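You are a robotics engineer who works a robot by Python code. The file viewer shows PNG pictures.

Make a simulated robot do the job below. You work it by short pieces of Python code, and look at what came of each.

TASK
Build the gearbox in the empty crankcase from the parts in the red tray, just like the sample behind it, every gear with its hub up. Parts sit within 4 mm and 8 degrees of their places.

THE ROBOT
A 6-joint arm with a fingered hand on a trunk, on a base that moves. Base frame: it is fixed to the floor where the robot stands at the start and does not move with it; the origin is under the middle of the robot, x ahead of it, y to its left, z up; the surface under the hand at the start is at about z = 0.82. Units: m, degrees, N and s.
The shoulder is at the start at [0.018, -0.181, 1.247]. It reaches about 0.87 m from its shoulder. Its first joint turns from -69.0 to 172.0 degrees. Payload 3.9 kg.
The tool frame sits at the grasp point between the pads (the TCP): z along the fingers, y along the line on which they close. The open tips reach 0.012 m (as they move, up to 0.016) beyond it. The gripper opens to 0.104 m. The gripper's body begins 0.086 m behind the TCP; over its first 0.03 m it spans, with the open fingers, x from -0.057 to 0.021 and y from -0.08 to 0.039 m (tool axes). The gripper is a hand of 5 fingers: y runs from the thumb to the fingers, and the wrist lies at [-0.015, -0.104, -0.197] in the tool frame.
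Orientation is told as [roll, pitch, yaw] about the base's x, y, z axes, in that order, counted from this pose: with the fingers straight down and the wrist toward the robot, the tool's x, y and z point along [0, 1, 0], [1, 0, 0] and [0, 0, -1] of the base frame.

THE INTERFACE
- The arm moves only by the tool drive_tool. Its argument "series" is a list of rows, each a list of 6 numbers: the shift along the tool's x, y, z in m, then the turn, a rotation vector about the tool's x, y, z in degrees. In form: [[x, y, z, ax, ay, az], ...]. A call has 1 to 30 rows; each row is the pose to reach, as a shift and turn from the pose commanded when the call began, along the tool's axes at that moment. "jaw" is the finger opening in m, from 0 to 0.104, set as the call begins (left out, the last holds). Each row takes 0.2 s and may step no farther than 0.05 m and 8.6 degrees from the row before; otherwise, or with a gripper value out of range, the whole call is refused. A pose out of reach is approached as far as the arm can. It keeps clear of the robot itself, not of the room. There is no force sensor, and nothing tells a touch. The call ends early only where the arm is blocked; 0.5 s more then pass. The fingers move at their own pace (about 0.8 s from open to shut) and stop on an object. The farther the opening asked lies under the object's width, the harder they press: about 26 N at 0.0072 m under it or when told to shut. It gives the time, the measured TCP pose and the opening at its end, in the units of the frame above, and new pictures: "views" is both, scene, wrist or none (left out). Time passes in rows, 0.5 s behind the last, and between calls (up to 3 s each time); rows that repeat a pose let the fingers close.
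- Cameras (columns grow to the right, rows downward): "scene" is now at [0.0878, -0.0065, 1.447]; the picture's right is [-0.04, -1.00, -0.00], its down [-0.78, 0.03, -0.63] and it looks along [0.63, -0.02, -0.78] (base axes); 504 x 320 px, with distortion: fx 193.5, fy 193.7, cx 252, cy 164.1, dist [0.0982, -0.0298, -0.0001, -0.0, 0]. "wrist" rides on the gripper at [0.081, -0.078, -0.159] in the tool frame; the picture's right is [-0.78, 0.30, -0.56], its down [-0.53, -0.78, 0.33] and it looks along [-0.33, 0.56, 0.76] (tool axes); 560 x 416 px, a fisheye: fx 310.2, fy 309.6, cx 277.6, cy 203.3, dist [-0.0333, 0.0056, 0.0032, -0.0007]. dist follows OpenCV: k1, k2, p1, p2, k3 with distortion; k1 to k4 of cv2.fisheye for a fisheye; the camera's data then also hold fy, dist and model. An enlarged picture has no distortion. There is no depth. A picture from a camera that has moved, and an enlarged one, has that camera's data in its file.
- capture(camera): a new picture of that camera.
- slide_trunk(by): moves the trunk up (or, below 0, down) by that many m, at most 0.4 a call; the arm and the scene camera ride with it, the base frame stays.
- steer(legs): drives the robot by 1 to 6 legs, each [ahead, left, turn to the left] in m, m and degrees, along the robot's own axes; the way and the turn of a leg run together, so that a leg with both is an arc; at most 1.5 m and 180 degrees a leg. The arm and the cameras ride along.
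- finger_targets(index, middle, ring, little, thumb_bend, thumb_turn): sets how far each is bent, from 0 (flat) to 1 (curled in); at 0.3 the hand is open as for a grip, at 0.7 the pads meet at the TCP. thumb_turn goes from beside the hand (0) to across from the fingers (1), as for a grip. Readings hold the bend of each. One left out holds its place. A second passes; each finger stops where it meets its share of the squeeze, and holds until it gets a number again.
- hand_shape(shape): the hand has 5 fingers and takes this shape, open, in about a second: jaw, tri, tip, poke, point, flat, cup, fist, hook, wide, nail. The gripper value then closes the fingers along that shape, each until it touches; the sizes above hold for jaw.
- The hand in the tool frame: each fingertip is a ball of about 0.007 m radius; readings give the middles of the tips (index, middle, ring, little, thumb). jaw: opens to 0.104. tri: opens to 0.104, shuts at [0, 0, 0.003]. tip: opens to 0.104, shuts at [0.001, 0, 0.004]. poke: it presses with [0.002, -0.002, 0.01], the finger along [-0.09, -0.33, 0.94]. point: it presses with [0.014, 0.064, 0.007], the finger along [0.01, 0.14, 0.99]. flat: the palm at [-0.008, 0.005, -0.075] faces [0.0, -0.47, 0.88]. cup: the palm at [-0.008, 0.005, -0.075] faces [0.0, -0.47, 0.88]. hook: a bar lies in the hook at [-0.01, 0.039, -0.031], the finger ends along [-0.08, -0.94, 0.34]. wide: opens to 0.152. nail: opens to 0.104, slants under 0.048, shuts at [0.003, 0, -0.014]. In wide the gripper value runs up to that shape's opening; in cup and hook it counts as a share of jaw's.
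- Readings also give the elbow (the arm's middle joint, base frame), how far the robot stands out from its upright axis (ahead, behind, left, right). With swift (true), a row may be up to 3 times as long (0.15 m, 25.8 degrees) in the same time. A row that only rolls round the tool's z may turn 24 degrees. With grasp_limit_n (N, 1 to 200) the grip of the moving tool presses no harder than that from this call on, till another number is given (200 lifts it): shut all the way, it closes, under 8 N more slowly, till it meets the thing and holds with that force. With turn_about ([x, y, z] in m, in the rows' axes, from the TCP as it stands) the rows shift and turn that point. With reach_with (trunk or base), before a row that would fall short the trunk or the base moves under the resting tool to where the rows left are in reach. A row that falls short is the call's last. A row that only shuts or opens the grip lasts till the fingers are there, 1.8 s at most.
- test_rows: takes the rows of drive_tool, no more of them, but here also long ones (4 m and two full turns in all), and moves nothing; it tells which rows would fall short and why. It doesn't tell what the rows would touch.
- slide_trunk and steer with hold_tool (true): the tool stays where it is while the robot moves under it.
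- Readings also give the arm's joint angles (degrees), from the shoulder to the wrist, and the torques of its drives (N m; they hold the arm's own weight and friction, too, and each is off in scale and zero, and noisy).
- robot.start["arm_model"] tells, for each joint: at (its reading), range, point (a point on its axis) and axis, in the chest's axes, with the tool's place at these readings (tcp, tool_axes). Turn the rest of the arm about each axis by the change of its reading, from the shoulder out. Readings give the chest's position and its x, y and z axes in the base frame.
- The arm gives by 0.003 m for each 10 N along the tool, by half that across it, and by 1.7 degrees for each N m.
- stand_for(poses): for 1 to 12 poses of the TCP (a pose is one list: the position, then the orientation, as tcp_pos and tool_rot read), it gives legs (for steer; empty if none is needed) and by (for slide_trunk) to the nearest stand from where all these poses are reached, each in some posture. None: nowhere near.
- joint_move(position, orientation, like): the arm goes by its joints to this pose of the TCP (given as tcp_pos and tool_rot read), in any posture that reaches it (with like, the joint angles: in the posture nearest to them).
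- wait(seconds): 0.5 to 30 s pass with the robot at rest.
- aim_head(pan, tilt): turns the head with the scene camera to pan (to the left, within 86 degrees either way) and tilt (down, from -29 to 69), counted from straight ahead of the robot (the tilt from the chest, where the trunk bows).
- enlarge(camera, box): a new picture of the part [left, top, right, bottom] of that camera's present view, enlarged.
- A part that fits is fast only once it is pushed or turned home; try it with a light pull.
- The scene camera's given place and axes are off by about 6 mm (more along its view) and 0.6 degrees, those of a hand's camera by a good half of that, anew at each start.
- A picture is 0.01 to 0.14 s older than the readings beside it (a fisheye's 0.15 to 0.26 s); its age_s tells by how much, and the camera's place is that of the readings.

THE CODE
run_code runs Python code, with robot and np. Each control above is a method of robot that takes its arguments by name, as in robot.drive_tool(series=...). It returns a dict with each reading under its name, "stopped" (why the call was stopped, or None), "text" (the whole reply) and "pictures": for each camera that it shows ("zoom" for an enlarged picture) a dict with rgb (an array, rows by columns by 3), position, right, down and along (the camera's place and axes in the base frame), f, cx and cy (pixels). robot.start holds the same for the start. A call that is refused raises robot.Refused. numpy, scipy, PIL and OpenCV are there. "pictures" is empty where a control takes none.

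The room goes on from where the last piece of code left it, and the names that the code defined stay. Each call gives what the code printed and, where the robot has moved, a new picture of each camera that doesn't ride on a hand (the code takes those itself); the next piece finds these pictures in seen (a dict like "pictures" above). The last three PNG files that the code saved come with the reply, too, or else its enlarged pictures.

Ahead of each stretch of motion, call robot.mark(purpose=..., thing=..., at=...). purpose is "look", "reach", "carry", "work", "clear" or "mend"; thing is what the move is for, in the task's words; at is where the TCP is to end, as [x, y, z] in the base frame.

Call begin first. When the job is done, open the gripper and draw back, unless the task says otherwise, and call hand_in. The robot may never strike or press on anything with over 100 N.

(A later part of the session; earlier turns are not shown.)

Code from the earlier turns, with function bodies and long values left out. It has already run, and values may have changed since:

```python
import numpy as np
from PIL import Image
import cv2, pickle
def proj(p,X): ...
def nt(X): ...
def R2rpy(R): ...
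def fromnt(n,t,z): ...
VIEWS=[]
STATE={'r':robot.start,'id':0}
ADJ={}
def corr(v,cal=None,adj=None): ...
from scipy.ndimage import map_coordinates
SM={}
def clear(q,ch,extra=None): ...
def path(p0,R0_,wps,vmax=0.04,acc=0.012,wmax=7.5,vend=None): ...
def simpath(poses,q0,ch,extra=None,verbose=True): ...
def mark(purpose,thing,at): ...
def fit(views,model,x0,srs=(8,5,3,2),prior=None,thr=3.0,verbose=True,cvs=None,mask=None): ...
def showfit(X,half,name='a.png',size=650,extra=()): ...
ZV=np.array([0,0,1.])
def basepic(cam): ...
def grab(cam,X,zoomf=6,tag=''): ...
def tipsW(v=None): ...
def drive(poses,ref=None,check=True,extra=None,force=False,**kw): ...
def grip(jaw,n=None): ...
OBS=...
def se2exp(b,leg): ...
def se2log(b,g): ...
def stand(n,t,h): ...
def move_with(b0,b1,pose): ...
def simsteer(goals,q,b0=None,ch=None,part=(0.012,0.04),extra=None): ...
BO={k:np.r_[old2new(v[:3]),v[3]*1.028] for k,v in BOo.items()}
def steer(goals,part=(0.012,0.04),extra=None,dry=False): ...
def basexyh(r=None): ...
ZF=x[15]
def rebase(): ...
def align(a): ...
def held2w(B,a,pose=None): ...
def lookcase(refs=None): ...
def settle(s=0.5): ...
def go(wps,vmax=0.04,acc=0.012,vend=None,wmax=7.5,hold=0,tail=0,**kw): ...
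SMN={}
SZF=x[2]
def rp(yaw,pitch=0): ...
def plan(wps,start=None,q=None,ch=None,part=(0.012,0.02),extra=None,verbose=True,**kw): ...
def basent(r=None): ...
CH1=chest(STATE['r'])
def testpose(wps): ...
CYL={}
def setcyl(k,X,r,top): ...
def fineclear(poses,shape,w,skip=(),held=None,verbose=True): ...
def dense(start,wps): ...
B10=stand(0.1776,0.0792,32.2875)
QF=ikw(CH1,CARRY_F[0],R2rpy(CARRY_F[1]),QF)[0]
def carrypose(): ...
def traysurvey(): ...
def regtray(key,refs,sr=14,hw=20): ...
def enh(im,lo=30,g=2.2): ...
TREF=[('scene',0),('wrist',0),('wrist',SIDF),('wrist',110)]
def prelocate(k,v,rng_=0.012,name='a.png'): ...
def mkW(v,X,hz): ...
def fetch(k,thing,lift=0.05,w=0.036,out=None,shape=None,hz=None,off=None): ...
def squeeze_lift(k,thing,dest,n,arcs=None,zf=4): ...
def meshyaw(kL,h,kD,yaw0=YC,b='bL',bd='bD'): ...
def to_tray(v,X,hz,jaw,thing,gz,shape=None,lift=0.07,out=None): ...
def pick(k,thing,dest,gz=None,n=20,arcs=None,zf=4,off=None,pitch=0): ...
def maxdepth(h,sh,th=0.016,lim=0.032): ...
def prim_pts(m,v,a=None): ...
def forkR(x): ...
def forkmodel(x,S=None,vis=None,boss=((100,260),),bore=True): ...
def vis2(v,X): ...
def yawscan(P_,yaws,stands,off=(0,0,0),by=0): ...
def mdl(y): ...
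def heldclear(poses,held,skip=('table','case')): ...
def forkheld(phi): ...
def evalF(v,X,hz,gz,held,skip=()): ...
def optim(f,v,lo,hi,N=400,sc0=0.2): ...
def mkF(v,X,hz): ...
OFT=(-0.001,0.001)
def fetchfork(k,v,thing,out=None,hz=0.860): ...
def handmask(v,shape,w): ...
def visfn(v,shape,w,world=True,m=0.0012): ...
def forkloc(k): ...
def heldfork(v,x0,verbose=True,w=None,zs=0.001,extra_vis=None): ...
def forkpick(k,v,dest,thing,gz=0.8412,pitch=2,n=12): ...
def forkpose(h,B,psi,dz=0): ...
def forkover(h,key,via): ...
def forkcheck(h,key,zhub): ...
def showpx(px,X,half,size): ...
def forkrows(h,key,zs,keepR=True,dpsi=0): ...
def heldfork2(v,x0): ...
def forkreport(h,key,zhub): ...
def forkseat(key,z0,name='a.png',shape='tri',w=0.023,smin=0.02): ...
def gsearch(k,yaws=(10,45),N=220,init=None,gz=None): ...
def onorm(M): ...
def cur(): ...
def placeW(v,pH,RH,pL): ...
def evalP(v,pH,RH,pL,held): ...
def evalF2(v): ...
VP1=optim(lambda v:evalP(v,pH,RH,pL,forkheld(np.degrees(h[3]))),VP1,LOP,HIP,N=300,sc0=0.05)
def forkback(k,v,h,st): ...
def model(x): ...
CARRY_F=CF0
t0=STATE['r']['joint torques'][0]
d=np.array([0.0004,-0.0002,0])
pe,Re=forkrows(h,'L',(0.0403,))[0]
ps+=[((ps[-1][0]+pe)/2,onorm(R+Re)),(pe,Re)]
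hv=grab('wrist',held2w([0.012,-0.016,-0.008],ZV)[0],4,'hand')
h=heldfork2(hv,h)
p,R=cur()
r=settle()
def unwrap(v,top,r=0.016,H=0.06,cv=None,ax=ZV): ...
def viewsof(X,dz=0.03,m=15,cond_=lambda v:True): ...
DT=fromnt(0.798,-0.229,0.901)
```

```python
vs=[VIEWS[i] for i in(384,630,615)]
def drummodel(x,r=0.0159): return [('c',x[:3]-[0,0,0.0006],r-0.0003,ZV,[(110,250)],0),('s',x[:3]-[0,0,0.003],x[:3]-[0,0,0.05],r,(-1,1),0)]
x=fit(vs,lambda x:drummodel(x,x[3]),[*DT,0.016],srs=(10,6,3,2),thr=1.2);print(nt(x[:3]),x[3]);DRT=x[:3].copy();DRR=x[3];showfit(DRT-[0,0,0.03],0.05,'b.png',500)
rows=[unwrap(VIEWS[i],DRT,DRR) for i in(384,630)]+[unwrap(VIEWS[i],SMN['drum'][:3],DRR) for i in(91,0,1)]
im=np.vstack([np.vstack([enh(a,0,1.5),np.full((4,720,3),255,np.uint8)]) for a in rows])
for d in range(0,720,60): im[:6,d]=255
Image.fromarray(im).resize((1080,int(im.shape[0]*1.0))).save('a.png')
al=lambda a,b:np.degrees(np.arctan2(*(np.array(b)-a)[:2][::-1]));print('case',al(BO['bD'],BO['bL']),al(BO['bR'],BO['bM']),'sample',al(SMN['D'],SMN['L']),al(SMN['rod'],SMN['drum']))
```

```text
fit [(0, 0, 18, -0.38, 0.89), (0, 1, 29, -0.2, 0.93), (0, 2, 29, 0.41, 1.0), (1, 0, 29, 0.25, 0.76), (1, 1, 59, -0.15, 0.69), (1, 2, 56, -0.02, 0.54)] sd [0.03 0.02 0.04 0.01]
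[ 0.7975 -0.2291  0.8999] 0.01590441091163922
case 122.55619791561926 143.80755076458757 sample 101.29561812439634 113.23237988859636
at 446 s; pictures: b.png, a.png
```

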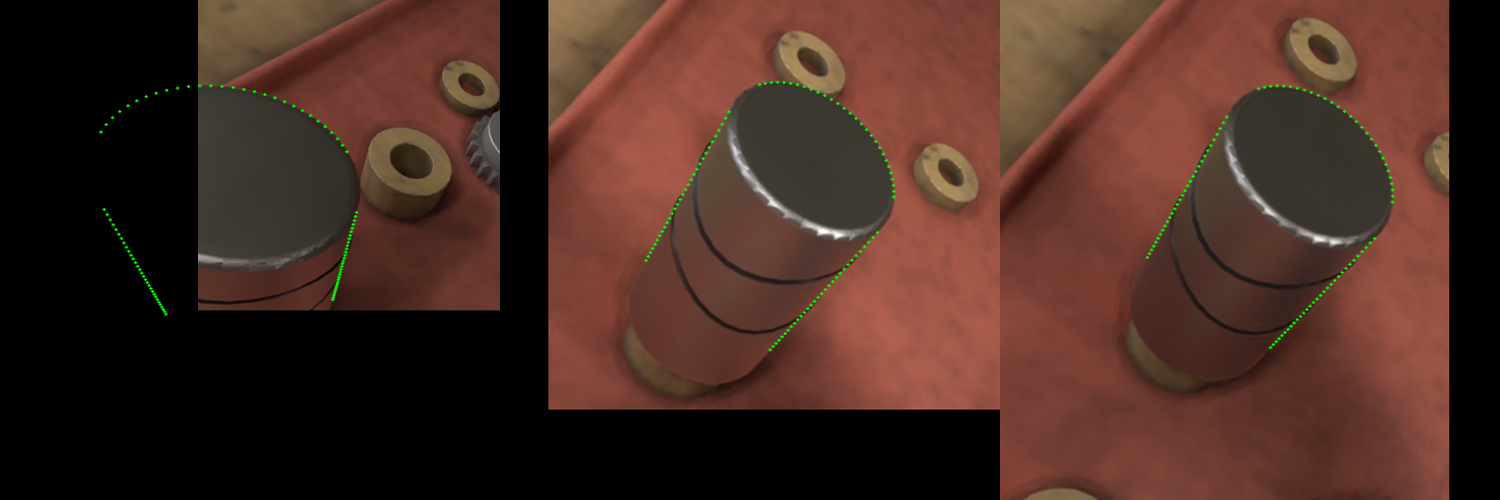

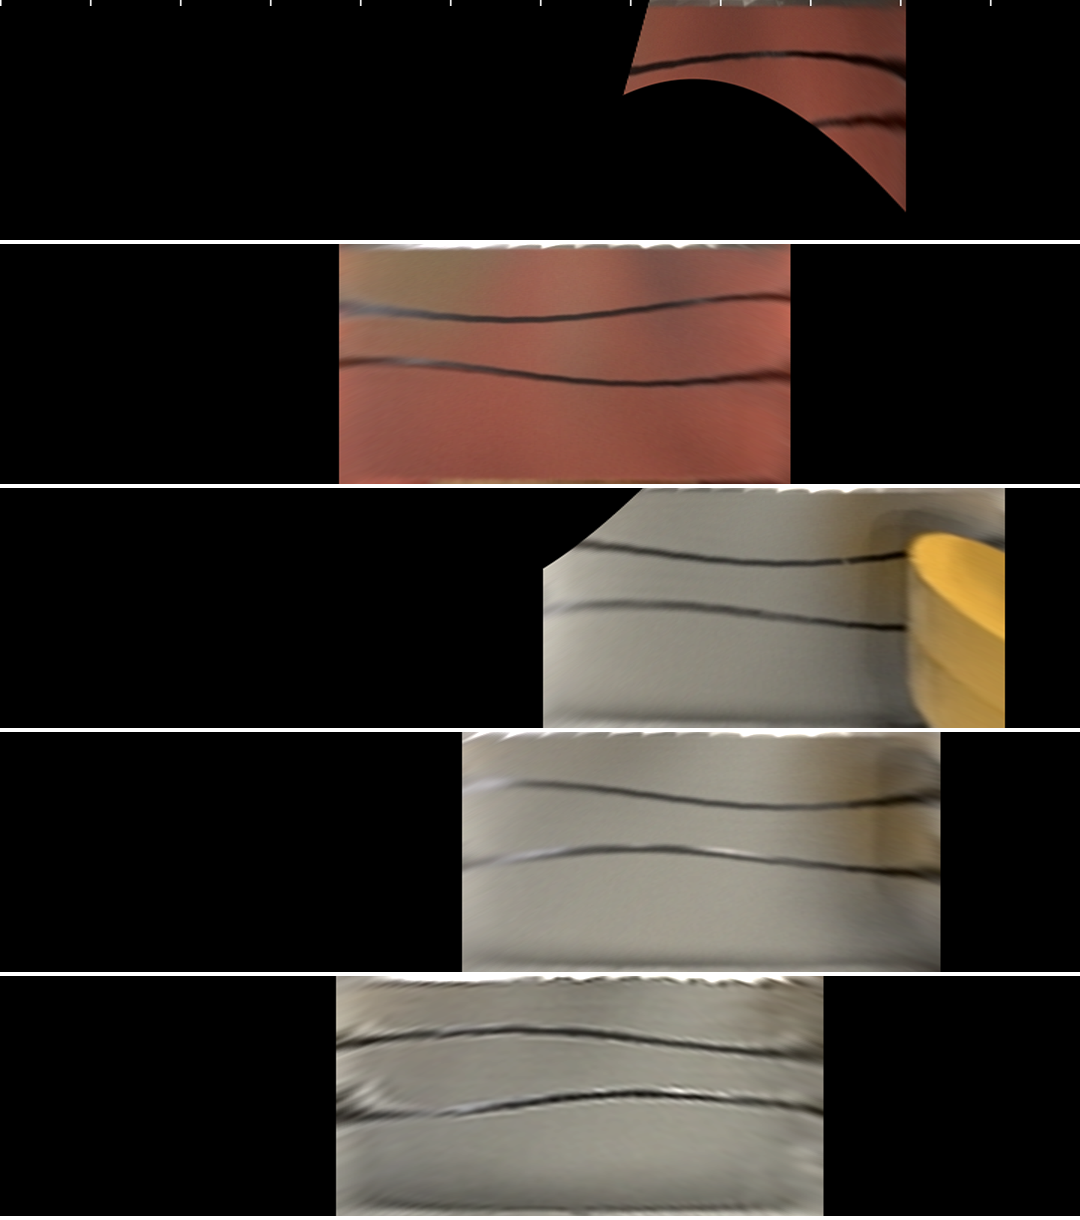

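```python
def groovephase(v,top,cv=None,ax=ZV,a_rng=55):
    cv=cv or corr(v);im=unwrap(v,top,DRR,cv=cv,ax=ax).astype(float).mean(2);d=cv['position']-top;a0=np.degrees(np.arctan2(d[1],d[0]));aa=np.arange(720)*0.5
    ok=(np.abs((aa-a0+180)%360-180)<a_rng)&(im[40:170].min(0)>0);g_=cv2.GaussianBlur(im,(0,0),1.2);dk=cv2.GaussianBlur(im,(1,0),0,sigmaY=6) if 0 else cv2.blur(im,(1,15));s=(dk-g_)/np.maximum(dk,10);bs=(-9,)
    for ph in np.arange(0,180,1.0):
        for dz in np.arange(-1.5,1.6,0.25):
            z1=(16+dz+3*np.cos(np.radians(2*(aa[ok]-ph))))*4;z2=(32+dz+3*np.cos(np.radians(2*(aa[ok]-ph-43))))*4
            sc=(map_coordinates(s,[z1,aa[ok]*2],order=1)+map_coordinates(s,[z2,aa[ok]*2],order=1)).mean()
            if sc>bs[0]: bs=(round(float(sc),3),float(ph),float(dz))
    return bs
print([groovephase(VIEWS[i],DRT) for i in(630,615)],[groovephase(VIEWS[i],SMN['drum'][:3],a_rng=40) for i in(91,0,1)])
HD=[[0,0,0.046,0.017],[0,0,0.062,0.007]]
def mkD(v,X,hz): return [(fromnt(v['n0'],v['t0'],v['z0']),rp(v['y0'],v['p0']),0.07),(fromnt(v['n1'],v['t1'],v['z1']),rp(v['yaw']),0.03),(np.r_[X[:2],hz],rp(v['yaw']))]
B_NOW=basexyh()
def evalD(v,X,hz=0.911,gz=0.886):
    ST=stand(v['n'],v['t'],v['h']);st=move_with(B10,ST,CARRY_F);ch=move_with(B10,ST,CH1);W=mkD(v,X,hz)
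    ps=path(*st,W[:-1]+[(*W[-1],0.005),(np.r_[X[:2],gz],rp(v['yaw']))],vmax=0.03,acc=0.03);s=simpath(ps,QF,ch,verbose=False)
    if s['err']>1e-3: return -3-s['err'],s
    pd=path(*st,W,vmax=0.008,acc=0.008,wmax=3)
    fc=fineclear(pd,'tri',0.056,(),None,verbose=False);f=min([a[0] for a in fc.values()]+[0.015])
    fh=fineclear(pd,'tri',0.03,('drum',),HD,verbose=False);f2=min([a[0] for a in fh.values()]+[0.015]);hc=heldclear(pd,HD)
    lg=np.array(se2log(B_NOW,ST));arc=[se2exp(B_NOW,lg*a) for a in np.linspace(0.1,0.9,7)]
    sc_=min(clear(QF,move_with(B10,b,CH1))[0] for b in arc[::2]);h2=heldclear([move_with(B10,b,CARRY_F) for b in arc],HD)[0]
    ms=[min(s['clear'][0],sc_)/0.022,(s['lim']-2)/4.2,(s['cond']-0.015)/0.04,(s['Q'][:,1].min()+19)/5,f/0.009,f2/0.007,hc[0]/0.02,h2/0.02]
    s.update(fine=(fc,fh),hc=hc,ms=np.round(ms,2));travel=np.hypot(v['t']-0.07,v['n']-0.16)+abs(v['h']-47)*0.003+len(ps)*0.02
    return min(ms+[1])+0.1*np.minimum(ms,1).mean()-0.15*travel,s
setcyl('drum',DRT,0.016,0.900)
LOD=dict(n=0.03,t=-0.25,h=8,yaw=-20,n0=0.55,t0=-0.35,z0=0.96,y0=-20,p0=0,n1=0.72,t1=-0.33,z1=0.912);HID=dict(n=0.18,t=0.07,h=45,yaw=-18,n0=0.72,t0=-0.1,z0=1.06,y0=30,p0=10,n1=0.80,t1=-0.23,z1=0.95)
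VDR=optim(lambda v:evalD(v,DRT),dict(n=0.13,t=-0.02,h=15,yaw=-19,n0=0.65,t0=-0.24,z0=1.0,y0=0,p0=4,n1=0.76,t1=-0.28,z1=0.925),LOD,HID,N=700,sc0=0.15)
```

```text
[(0.656, 171.0, 0.0), (0.591, 171.0, 0.0)] [(0.756, 82.0, 0.0), (0.507, 81.0, 0.0), (0.942, 83.0, 0.25)]
{'n': 0.161, 't': 0.07, 'h': 13.64, 'yaw': -18.03, 'n0': 0.679, 't0': -0.175, 'z0': 0.986, 'y0': -10.004, 'p0': 2.325, 'n1': 0.777, 't1': -0.257, 'z1': 0.915} 
  score 0.92 [0.86 1.72 1.6  2.85 1.4  1.14 1.25 1.05] (0.019, 'cam', 'bracket', 8) held (0.025, 'sample', 14) q [ 38.   6.   0.  72. -13. -76.  29.] fine ({'drum': (0.0126, 'index', 31)}, {'st3': (0.008, 'held', 32)}) rows 10 step 8.2
at 446 s; pictures: none, as the robot has not moved
```

```python
import inspect
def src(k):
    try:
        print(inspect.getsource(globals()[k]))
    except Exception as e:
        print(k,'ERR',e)
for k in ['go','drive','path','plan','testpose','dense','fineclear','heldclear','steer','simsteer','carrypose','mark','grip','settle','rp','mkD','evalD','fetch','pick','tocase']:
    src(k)
```

```text
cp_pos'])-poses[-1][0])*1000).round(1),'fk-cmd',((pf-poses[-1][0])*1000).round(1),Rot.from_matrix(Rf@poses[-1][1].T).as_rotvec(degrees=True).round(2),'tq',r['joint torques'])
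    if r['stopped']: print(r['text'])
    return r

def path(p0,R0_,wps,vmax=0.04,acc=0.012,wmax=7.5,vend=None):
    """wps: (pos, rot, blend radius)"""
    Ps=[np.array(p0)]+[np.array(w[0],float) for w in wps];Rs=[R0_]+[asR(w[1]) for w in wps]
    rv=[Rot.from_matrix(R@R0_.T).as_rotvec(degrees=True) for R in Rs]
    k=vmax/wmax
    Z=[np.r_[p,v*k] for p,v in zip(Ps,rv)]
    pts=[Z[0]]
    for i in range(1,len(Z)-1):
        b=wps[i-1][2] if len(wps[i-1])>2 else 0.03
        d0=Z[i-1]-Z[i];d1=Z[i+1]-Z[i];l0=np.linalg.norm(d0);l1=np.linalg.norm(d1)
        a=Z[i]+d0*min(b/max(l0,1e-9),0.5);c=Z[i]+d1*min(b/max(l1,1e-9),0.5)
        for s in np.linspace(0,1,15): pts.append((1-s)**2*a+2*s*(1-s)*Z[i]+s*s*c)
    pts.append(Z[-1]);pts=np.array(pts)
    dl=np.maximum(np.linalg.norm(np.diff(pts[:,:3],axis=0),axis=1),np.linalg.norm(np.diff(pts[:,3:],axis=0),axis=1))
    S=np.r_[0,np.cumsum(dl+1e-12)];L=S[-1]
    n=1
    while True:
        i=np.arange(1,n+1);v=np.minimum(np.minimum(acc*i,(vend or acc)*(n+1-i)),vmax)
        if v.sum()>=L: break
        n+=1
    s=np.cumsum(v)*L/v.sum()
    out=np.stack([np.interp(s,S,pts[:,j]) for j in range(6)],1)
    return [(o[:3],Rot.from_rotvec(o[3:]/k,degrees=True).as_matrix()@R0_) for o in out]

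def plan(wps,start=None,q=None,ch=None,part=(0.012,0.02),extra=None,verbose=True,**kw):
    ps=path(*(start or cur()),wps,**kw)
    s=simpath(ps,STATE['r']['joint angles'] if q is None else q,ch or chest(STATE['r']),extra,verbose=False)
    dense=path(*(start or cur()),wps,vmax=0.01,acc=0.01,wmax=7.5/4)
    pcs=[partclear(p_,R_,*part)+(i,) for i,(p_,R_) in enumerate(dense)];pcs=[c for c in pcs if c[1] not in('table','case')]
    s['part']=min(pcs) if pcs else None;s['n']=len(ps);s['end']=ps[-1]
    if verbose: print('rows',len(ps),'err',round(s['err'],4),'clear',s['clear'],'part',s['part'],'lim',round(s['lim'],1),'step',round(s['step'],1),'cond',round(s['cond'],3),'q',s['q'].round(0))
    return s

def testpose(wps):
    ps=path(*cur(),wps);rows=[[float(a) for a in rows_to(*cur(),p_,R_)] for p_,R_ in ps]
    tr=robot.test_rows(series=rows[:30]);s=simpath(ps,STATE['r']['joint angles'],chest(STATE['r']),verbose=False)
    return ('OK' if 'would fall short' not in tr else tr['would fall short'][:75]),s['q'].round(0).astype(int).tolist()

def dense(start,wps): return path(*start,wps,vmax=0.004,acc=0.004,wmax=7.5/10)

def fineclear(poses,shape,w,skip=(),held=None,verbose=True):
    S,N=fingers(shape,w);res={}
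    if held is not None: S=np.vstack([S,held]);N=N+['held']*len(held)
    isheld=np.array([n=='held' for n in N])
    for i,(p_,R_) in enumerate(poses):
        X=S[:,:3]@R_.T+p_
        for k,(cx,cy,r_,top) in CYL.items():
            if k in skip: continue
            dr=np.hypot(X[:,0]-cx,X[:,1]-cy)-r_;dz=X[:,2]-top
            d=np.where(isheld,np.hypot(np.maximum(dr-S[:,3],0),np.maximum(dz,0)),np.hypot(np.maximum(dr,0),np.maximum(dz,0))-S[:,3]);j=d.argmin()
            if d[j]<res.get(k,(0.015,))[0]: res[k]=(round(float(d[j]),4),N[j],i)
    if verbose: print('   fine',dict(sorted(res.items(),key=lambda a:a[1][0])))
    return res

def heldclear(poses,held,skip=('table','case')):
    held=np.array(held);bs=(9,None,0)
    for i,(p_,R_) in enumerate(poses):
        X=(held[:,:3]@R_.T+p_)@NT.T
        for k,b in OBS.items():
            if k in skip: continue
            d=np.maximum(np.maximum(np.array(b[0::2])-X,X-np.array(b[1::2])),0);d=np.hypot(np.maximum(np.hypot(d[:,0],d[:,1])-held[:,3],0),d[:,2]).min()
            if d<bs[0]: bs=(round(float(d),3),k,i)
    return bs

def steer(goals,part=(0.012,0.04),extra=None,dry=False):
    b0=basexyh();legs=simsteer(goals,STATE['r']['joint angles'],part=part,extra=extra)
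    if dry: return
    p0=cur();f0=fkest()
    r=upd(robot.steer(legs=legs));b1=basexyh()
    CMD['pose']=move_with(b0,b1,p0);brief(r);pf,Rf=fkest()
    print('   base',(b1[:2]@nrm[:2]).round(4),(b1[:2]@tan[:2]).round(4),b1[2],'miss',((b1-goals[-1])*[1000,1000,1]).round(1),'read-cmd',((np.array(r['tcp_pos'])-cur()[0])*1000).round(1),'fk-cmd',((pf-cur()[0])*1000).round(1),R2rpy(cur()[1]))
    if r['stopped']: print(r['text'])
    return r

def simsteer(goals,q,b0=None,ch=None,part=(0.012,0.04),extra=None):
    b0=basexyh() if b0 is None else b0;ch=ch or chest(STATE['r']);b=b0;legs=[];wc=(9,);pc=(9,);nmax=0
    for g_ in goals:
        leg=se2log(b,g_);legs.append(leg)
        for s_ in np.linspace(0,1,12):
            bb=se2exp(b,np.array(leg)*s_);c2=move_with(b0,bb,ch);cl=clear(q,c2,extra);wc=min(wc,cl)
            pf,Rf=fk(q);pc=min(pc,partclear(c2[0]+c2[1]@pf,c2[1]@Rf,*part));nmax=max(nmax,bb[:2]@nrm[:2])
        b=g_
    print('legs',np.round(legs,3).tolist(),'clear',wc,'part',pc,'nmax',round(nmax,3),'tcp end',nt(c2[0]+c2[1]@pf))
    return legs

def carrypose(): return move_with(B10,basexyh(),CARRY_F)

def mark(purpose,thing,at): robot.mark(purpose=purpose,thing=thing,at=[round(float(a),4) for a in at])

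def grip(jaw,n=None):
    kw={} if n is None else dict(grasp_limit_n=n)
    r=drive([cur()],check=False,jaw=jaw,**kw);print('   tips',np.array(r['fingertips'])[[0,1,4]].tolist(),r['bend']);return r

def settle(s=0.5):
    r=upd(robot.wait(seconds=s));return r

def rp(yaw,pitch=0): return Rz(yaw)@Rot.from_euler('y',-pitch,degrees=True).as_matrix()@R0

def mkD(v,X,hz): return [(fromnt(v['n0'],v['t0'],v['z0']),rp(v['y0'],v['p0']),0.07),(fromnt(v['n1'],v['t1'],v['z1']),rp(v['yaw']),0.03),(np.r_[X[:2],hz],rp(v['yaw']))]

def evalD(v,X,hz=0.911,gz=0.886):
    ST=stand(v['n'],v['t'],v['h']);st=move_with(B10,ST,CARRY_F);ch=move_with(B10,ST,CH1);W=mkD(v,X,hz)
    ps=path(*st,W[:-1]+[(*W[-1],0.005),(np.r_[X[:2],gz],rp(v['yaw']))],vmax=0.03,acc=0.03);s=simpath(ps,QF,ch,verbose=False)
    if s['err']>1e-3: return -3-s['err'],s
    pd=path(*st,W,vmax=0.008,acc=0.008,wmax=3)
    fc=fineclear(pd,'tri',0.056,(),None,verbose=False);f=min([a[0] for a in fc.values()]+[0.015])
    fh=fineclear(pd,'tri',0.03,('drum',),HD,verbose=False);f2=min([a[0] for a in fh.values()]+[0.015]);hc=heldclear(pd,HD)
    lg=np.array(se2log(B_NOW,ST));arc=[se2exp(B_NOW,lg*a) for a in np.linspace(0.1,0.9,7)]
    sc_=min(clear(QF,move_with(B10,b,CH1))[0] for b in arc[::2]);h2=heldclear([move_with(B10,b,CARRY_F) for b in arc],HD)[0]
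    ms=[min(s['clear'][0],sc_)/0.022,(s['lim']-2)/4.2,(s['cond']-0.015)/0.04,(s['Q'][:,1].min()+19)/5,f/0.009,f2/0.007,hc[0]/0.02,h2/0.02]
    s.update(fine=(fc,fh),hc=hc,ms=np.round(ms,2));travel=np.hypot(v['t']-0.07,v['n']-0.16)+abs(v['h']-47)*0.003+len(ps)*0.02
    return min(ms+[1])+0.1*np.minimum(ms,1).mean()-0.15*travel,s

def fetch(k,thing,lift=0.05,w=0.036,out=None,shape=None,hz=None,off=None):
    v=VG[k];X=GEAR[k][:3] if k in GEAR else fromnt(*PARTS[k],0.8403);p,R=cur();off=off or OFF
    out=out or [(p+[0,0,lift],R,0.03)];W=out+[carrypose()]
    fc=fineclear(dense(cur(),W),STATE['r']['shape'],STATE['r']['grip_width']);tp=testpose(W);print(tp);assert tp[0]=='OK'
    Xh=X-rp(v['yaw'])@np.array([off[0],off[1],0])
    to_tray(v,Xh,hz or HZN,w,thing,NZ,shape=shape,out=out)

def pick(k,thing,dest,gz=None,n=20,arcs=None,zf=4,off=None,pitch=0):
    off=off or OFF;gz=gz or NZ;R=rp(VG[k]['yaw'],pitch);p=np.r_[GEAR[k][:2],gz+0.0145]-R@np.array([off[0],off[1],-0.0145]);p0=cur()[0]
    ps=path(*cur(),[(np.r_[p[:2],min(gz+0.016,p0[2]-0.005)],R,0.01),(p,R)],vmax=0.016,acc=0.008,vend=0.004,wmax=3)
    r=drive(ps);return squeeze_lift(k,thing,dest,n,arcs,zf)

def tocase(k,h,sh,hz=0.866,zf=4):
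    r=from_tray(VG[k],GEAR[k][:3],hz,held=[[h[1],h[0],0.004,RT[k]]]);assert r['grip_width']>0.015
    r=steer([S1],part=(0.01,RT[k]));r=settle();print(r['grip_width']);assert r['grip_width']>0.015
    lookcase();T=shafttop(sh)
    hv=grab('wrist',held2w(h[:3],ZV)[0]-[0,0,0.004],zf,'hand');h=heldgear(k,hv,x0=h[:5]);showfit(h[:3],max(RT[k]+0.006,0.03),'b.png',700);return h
at 446 s; pictures: none, as the robot has not moved
```

```python
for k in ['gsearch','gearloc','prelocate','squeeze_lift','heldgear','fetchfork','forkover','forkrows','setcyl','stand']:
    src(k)
print(VDR, DRT, nt(DRT), HD)
print(VP1)
print({k:np.round(v,4).tolist() for k,v in CYL.items()})
print({k:np.round(v,3).tolist() for k,v in OBS.items()})
print(cur()[0],nt(cur()[0]),R2rpy(cur()[1]),basent(),STATE['r']['joint angles'])
```

```text
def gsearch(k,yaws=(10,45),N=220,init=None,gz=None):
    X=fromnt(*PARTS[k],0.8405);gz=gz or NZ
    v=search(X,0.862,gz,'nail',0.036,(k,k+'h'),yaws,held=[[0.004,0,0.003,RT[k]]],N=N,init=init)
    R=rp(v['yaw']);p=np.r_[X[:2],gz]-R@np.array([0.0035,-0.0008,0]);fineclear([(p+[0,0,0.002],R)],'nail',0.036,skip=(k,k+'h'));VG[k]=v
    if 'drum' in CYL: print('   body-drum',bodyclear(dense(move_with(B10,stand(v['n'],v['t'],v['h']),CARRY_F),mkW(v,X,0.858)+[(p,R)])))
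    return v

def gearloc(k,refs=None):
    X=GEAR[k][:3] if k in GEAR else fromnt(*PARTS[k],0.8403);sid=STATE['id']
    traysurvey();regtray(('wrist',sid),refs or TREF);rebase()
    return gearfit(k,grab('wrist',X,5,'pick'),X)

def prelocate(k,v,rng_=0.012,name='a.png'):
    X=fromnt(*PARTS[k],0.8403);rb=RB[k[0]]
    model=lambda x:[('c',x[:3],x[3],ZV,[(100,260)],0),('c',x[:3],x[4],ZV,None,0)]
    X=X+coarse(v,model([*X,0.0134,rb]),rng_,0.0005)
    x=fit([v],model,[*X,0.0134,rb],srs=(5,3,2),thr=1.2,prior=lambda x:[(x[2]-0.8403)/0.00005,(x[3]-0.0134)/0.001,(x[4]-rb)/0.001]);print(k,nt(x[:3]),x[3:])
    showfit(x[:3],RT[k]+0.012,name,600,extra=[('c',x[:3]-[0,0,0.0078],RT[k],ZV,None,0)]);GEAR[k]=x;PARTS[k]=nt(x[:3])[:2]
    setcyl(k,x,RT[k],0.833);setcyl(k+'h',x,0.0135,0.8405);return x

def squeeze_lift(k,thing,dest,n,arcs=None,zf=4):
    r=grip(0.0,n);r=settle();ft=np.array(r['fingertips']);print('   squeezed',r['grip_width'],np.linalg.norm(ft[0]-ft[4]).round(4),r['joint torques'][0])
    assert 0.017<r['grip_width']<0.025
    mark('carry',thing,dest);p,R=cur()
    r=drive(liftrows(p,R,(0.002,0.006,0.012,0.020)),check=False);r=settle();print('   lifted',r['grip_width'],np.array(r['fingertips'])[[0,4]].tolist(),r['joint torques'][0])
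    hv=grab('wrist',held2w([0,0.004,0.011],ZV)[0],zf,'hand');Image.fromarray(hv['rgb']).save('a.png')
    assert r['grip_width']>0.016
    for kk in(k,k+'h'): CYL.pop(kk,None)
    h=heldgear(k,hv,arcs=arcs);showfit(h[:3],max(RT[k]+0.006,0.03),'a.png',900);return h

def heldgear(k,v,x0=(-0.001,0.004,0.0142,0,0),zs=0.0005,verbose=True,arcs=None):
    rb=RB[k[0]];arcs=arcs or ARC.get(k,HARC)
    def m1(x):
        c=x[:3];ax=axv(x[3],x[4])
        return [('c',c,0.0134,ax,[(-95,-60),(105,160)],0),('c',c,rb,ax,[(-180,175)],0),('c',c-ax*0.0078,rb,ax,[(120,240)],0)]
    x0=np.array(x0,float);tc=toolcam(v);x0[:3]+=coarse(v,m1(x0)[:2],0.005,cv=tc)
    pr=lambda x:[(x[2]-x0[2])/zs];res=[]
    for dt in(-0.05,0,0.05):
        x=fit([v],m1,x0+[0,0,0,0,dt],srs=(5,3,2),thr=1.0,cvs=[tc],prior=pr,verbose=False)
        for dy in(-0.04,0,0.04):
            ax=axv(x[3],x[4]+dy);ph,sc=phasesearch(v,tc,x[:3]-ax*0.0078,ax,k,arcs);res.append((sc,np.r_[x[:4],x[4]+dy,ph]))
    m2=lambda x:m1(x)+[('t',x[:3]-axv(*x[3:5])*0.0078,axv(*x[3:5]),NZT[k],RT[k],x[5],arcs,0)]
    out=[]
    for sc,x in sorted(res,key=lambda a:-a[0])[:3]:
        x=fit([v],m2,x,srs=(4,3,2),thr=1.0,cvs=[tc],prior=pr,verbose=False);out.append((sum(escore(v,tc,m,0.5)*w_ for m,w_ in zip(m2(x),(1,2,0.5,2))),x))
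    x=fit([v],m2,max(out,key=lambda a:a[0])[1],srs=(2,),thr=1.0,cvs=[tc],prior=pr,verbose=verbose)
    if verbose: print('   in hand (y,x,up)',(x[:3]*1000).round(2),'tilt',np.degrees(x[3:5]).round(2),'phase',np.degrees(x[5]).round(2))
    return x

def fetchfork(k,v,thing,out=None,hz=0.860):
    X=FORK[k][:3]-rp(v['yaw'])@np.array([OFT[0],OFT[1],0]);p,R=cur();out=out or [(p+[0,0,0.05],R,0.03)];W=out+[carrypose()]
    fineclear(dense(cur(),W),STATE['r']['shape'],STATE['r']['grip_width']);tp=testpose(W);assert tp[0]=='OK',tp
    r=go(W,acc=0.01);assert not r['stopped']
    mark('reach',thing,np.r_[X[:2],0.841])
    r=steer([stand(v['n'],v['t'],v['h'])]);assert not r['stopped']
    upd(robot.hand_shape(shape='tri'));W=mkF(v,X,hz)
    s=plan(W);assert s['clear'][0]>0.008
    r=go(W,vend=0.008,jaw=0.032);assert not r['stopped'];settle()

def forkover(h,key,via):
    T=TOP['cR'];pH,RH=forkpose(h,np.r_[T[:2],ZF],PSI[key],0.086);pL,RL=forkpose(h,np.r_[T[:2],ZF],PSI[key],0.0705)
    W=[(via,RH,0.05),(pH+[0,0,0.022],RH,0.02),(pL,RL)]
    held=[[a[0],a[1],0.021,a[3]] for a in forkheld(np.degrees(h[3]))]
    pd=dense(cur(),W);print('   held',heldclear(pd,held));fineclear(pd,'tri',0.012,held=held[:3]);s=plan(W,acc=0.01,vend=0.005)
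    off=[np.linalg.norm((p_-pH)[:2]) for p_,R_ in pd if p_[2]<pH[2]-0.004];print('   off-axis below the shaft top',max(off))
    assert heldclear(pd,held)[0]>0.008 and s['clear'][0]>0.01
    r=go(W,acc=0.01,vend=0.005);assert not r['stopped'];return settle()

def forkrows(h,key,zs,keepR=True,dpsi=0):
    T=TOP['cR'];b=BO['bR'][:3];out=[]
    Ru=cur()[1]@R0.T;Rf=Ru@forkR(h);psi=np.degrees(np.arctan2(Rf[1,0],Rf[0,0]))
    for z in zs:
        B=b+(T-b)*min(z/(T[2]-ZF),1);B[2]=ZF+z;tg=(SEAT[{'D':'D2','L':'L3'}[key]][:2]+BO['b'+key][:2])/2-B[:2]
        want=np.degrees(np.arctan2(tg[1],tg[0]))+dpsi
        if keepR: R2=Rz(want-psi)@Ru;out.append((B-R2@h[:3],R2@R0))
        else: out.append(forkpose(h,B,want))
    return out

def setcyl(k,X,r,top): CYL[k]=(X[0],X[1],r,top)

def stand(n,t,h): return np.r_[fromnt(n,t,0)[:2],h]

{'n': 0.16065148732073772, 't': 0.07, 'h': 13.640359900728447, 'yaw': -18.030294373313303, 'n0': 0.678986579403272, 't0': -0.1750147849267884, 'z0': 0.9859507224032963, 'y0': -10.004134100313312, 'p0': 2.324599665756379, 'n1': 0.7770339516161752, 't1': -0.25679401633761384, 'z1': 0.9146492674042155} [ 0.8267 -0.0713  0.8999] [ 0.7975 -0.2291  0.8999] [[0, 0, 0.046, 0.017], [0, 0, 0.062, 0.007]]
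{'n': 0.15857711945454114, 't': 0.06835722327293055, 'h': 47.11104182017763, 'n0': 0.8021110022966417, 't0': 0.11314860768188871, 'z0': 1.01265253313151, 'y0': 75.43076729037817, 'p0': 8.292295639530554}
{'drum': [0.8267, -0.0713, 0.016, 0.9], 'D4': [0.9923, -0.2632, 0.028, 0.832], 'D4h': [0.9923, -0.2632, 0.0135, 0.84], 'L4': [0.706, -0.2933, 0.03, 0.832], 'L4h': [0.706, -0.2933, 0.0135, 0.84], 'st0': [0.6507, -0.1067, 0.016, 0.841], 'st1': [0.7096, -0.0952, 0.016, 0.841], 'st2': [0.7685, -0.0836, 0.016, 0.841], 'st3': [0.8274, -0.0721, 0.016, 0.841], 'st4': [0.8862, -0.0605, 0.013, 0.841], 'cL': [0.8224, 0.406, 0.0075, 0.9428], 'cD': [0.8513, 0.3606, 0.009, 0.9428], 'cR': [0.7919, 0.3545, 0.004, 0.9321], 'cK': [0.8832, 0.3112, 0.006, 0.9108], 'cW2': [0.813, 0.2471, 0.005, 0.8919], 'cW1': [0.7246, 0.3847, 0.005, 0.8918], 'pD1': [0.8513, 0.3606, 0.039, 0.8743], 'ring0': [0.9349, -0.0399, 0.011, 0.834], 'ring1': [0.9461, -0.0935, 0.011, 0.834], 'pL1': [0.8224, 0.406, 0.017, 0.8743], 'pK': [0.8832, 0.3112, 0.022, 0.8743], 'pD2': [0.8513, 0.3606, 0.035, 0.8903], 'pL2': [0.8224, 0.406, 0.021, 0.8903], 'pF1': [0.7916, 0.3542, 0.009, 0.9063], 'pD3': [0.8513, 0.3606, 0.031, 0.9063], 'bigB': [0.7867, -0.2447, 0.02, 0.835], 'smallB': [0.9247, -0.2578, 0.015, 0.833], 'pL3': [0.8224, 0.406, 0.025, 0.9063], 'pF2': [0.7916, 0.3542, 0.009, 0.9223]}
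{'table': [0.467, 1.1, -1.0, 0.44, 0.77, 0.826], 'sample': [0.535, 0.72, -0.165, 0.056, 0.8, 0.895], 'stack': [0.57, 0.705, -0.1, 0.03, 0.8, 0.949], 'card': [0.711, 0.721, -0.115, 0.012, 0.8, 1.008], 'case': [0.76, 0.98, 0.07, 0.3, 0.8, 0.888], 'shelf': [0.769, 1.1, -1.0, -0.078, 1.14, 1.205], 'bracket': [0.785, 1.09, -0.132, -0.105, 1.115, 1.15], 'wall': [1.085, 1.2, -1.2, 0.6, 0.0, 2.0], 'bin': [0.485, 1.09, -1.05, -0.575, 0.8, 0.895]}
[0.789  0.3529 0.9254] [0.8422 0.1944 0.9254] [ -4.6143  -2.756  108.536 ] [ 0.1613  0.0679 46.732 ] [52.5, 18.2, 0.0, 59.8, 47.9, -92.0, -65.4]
at 446 s; pictures: none, as the robot has not moved
```

```python
p,R=cur()
OUT=[(p+[0,0,0.06],R,0.03),(fromnt(VP1['n0'],VP1['t0'],VP1['z0']),rp(VP1['y0'],VP1['p0']),0.06)]
W=OUT+[carrypose()]
fineclear(dense(cur(),W),'tri',0.023);print(testpose(W));s=plan(W,acc=0.01)
print(nt(carrypose()[0]),R2rpy(carrypose()[1]))
ST=stand(VDR['n'],VDR['t'],VDR['h'])
simsteer([ST],s['q'])
B_NOW=basexyh()
f_,s2=evalD(VDR,DRT);print(f_,s2['ms'],s2['clear'],s2['fine'],s2['hc'],s2['q'].round(0))
print(TREF,OFT,QF)
Image.fromarray(seen['scene']['rgb']).resize((1008,640)).save('a.png')
```

```text
fine {'pF2': (0.0034, 'thumb', 0), 'cR': (0.0079, 'middle', 1), 'pF1': (0.014, 'thumb', 0)}
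('OK', [26, -6, 0, 132, -5, -109, -5])
rows 13 err 0.0 clear (0.026, 'elbow', 'stack', 5) part (0.107, 'card', 25) lim 6.4 step 14.4 cond 0.067 q [  26.   -6.    0.  132.   -5. -109.   -5.]
[0.6616 0.1717 1.042 ] [ -0.     -10.      48.4445]
legs [[0.0, 0.002, -33.092]] clear (0.071, 'hand', 'shelf') part (0.022, 'card') nmax 0.161 tcp end [ 0.6365 -0.1161  1.042 ]
0.9168222570390353 [0.86 1.72 1.6  2.85 1.4  1.14 1.25 1.05] (0.019, 'cam', 'bracket', 8) ({'drum': (0.0126, 'index', 31)}, {'st3': (0.008, 'held', 32)}) (0.025, 'sample', 14) [ 38.   6.   0.  72. -13. -76.  29.]
[('scene', 0), ('wrist', 0), ('wrist', 89), ('wrist', 110)] (-0.001, 0.001) [  25.7798   -6.0566    0.      131.6247   -4.5104 -108.4745   -4.9256]
at 446 s; pictures: scene, a.png
```

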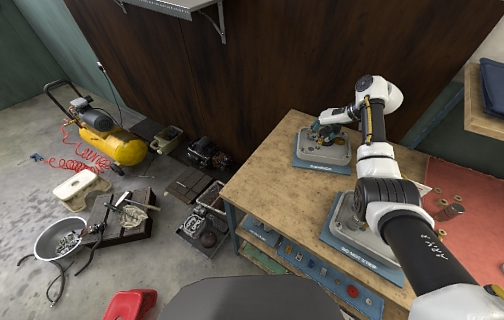

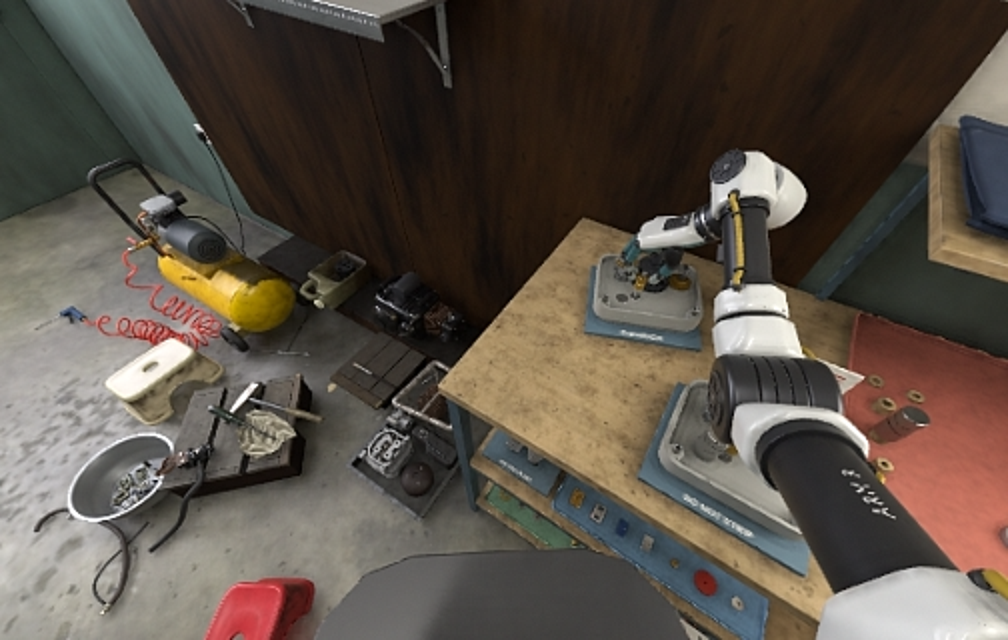

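```python
r=go(OUT+[carrypose()],acc=0.01);assert not r['stopped']
Xd=DRT-rp(VDR['yaw'])@np.array([OFT[0],OFT[1],0])
mark('reach','shift drum',np.r_[Xd[:2],0.886])
r=steer([ST]);assert not r['stopped']
W=mkD(VDR,Xd,0.911);s=plan(W,vend=0.008);fineclear(dense(cur(),W),'tri',0.056);print(testpose(W))
assert s['clear'][0]>0.012
r=go(W,vend=0.008,jaw=0.056);assert not r['stopped'];settle()
sid=STATE['id'];traysurvey();regtray(('wrist',sid),TREF);rebase()
v=grab('wrist',DRT-[0,0,0.015],3,'drum');Image.fromarray(v['rgb']).save('a.png')
Image.fromarray(basepic('wrist')['rgb']).resize((1120,832)).save('b.png')
```

```text
rows 13 err 0.0 clear (0.026, 'elbow', 'stack', 5) lim 6.4 step 14.4 cond 0.067 qend [  26.   -6.    0.  132.   -5. -109.   -5.]
t 449.1 nt [0.662  0.1715 1.0403] rot [-0.2, -10.1, 48.5] w 0.0231 q [26.0, -6.7, 0.0, 131.7, -5.3, -108.7, -5.8] stop None
   read-cmd [ 0.5 -0.2 -1.7] fk-cmd [ 0.1 -0.1  0.1] [-0.16 -0.32  0.15] tq [15.54, -0.35, -0.6, 2.57, -0.32, 0.82, -0.09]
legs [[0.002, 0.002, -33.095]] clear (0.072, 'hand', 'shelf') part (0.023, 'card') nmax 0.161 tcp end [ 0.6359 -0.1152  1.0431]
t 451.2 nt [ 0.6378 -0.1176  1.0412] rot [-0.2, -10.1, 15.4] w 0.0231 q [26.1, -6.8, 0.0, 131.5, -5.4, -108.5, -5.8] stop None
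   base 0.1599 0.0705 13.516967314621679 miss [-0.9  0.4 -0.1] read-cmd [ 1.3 -0.2 -0.8] fk-cmd [1.2 0.4 0.3] [ -0.     -10.      15.2265]
rows 11 err 0.0 clear (0.018, 'cam', 'bracket', 10) part (0.04, 'card', 7) lim 7.3 step 8.7 cond 0.072 q [ 40.   6.   0.  74. -13. -79.  28.]
   fine {'drum': (0.0118, 'index', 71)}
('OK', [40, 6, 0, 74, -13, -79, 28])
rows 11 err 0.0 clear (0.018, 'cam', 'bracket', 10) lim 7.3 step 8.7 cond 0.072 qend [ 40.   6.   0.  74. -13. -79.  28.]
t 454.3 nt [ 0.7982 -0.2295  0.9104] rot [0.0, -0.2, -17.7] w 0.0552 q [39.3, 5.6, 0.0, 75.1, -12.9, -79.7, 27.5] stop None
   read-cmd [ 1.3 -1.5 -0.6] fk-cmd [ 2.  -1.1  3.7] [-0.16 -0.21  0.5 ] tq [21.87, 1.94, -0.38, 4.62, -1.27, 0.66, -0.13]
('scene', 0) 207 [ 0.1355 -0.9469]
('wrist', 0) 206 [ 0.2174 -1.286 ]
('wrist', 89) 152 [-0.3974 -1.4111]
('wrist', 110) 127 [-0.4348 -1.1439]
('wrist', 306) [-0.38  1.31 -0.59] [ 0.39   0.096 -0.319] med 0.142
   rebase [-0.18  0.02  0.31] [-0.21 -0.19  0.43]
at 455 s; pictures: scene, a.png, b.png
```

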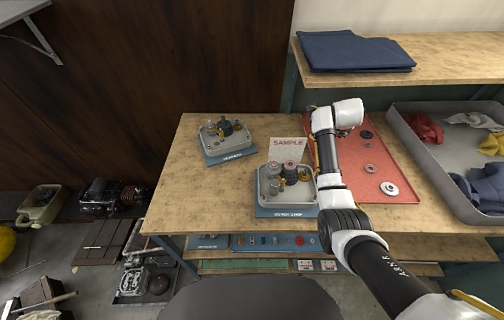

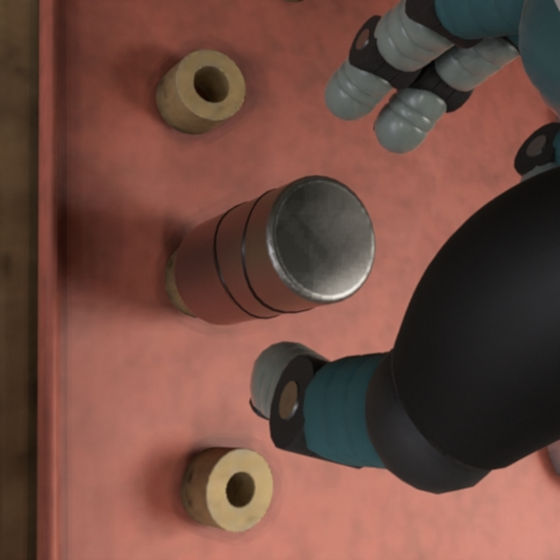

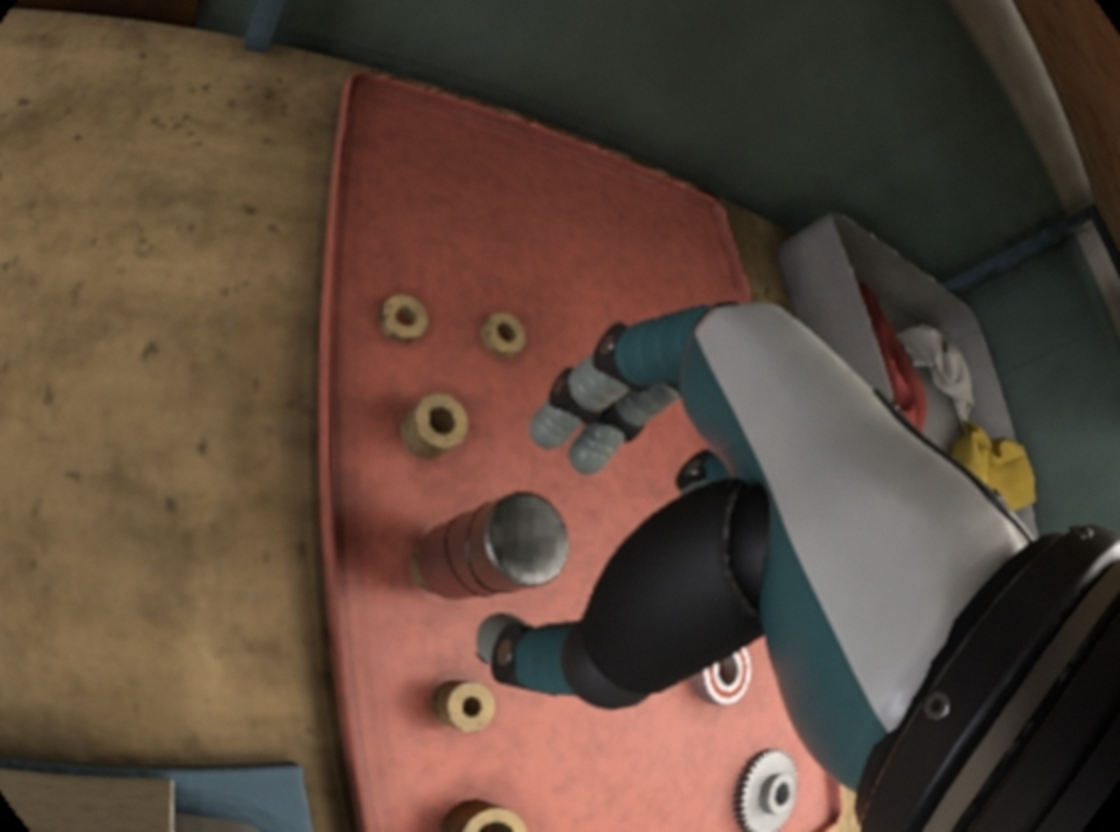

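```python
def dm(x): return [('c',x[:3]-[0,0,0.0006],DRR-0.0003,ZV,[(110,250)],0),('s',x[:3]-[0,0,0.003],x[:3]-[0,0,0.05],DRR,(-1,1),0)]
x=fit([v],dm,DRT,srs=(6,4,3,2),thr=1.0,prior=lambda x:[(x[2]-0.8999)/0.0002])
print(nt(x),(x-DRT)*1000);showfit(x-[0,0,0.02],0.045,'a.png',800)
print(groovephase(v,x))
print(np.array(STATE['r']['fingertips']))
print(tipsW() if 0 else '')
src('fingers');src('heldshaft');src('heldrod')
```

```text
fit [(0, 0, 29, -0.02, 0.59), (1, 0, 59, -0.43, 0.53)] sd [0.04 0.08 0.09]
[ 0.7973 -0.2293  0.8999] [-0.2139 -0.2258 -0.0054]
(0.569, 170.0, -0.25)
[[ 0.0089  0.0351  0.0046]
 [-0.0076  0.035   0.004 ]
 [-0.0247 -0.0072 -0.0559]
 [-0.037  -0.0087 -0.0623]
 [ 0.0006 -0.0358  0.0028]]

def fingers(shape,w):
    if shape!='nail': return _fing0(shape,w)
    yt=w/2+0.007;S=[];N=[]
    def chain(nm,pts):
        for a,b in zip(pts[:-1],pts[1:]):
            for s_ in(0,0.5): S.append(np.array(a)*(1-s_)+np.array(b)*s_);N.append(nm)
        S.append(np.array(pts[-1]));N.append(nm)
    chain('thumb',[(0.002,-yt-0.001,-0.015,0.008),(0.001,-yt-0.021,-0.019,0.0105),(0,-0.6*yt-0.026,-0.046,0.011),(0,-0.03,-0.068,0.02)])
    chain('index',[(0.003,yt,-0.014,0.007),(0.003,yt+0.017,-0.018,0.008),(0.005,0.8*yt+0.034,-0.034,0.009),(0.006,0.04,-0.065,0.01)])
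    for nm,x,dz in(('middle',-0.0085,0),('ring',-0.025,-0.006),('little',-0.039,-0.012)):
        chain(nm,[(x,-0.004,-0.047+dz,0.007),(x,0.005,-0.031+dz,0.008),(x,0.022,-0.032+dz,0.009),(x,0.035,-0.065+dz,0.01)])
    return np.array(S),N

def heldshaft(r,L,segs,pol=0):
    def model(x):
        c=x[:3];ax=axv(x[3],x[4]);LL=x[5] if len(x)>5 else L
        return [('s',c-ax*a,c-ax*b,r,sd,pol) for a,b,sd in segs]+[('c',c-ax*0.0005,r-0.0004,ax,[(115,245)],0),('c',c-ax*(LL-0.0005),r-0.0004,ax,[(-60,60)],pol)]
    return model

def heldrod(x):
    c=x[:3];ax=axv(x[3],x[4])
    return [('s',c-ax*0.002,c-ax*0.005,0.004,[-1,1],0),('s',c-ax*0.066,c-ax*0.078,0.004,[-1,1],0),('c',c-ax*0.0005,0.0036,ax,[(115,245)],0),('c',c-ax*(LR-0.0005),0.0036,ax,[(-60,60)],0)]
at 455 s; pictures: a.png
```

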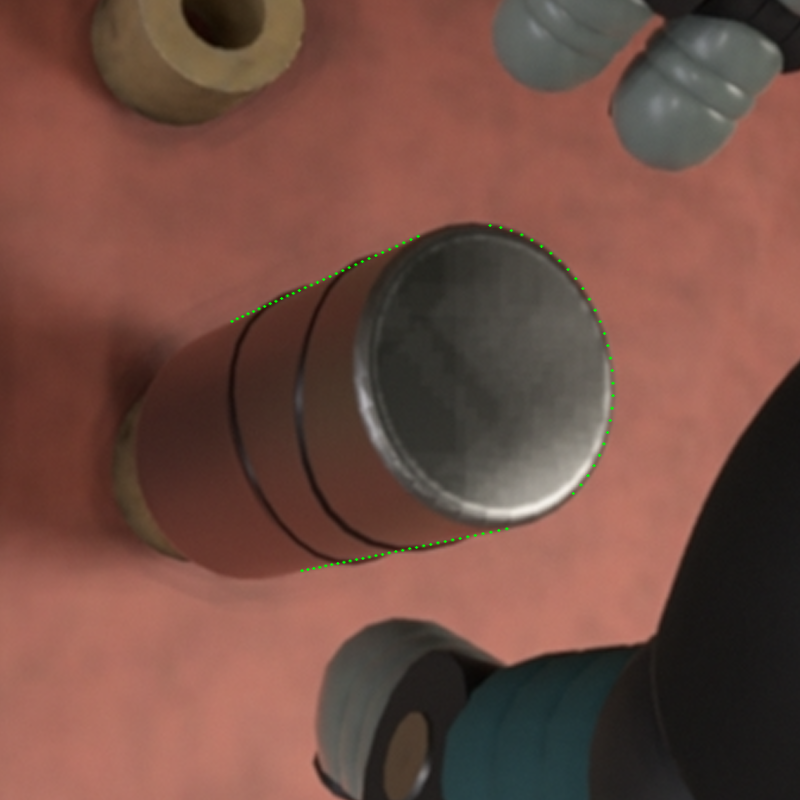

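```python
DRT=x.copy()
R=rp(VDR['yaw']);p=np.r_[DRT[:2],0.886]-R@np.array([0.0004,0.0008,0])
fineclear(dense(cur(),[(p,R)]),'tri',0.055)
r=go([(p,R)],vmax=0.016,acc=0.008,vend=0.005);assert not r['stopped']
r=grip(0.0,26);r=settle();print(r['grip_width'],r['joint torques'],np.array(r['fingertips']))
v=grab('wrist',DRT-[0,0,0.02],3,'hand');Image.fromarray(v['rgb']).resize((900,900)).save('a.png')
```

```text
fine {'drum': (0.0114, 'middle', 1)}
rows 4 err 0.0 clear (0.019, 'fe', 'card', 3) lim 28.7 step 1.4 cond 0.123 qend [ 37.   6.   0.  73. -13. -76.  29.]
t 455.9 nt [ 0.797  -0.2295  0.8853] rot [0.0, 0.0, -18.2] w 0.0552 q [37.7, 5.5, 0.0, 72.8, -13.4, -76.2, 29.1] stop None
   read-cmd [ 0.7 -0.2 -0.7] fk-cmd [ 1.4 -0.7  3.1] [-0.08 -0.11 -0.06] tq [21.29, 1.98, -0.22, 5.09, -1.38, 0.71, -0.11]
t 457.6 nt [ 0.7972 -0.2298  0.8851] rot [0.0, 0.0, -18.2] w 0.0251 q [37.7, 5.6, 0.0, 72.7, -13.4, -76.1, 29.1] stop None
   read-cmd [ 0.9 -0.4 -0.9] fk-cmd [ 1.6 -1.8  2.9] [-0.17 -0.13 -0.1 ] tq [20.55, 1.2, -0.39, 4.77, -1.31, 0.53, -0.11]
   tips [[0.008, 0.0167, 0.0042], [-0.009, 0.0167, 0.0044], [0.0003, -0.0213, 0.002]] [0.62, 0.62, 0.97, 0.98, 0.59, 1.0]
0.0209 [21.04, 1.56, -0.36, 4.78, -1.32, 0.5, -0.1] [[ 0.0089  0.018   0.0034]
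 [-0.01    0.0172  0.0038]
 [-0.0251 -0.0075 -0.0615]
 [-0.0355 -0.007  -0.0675]
 [ 0.0003 -0.0213  0.002 ]]
at 458 s; pictures: scene, a.png
```

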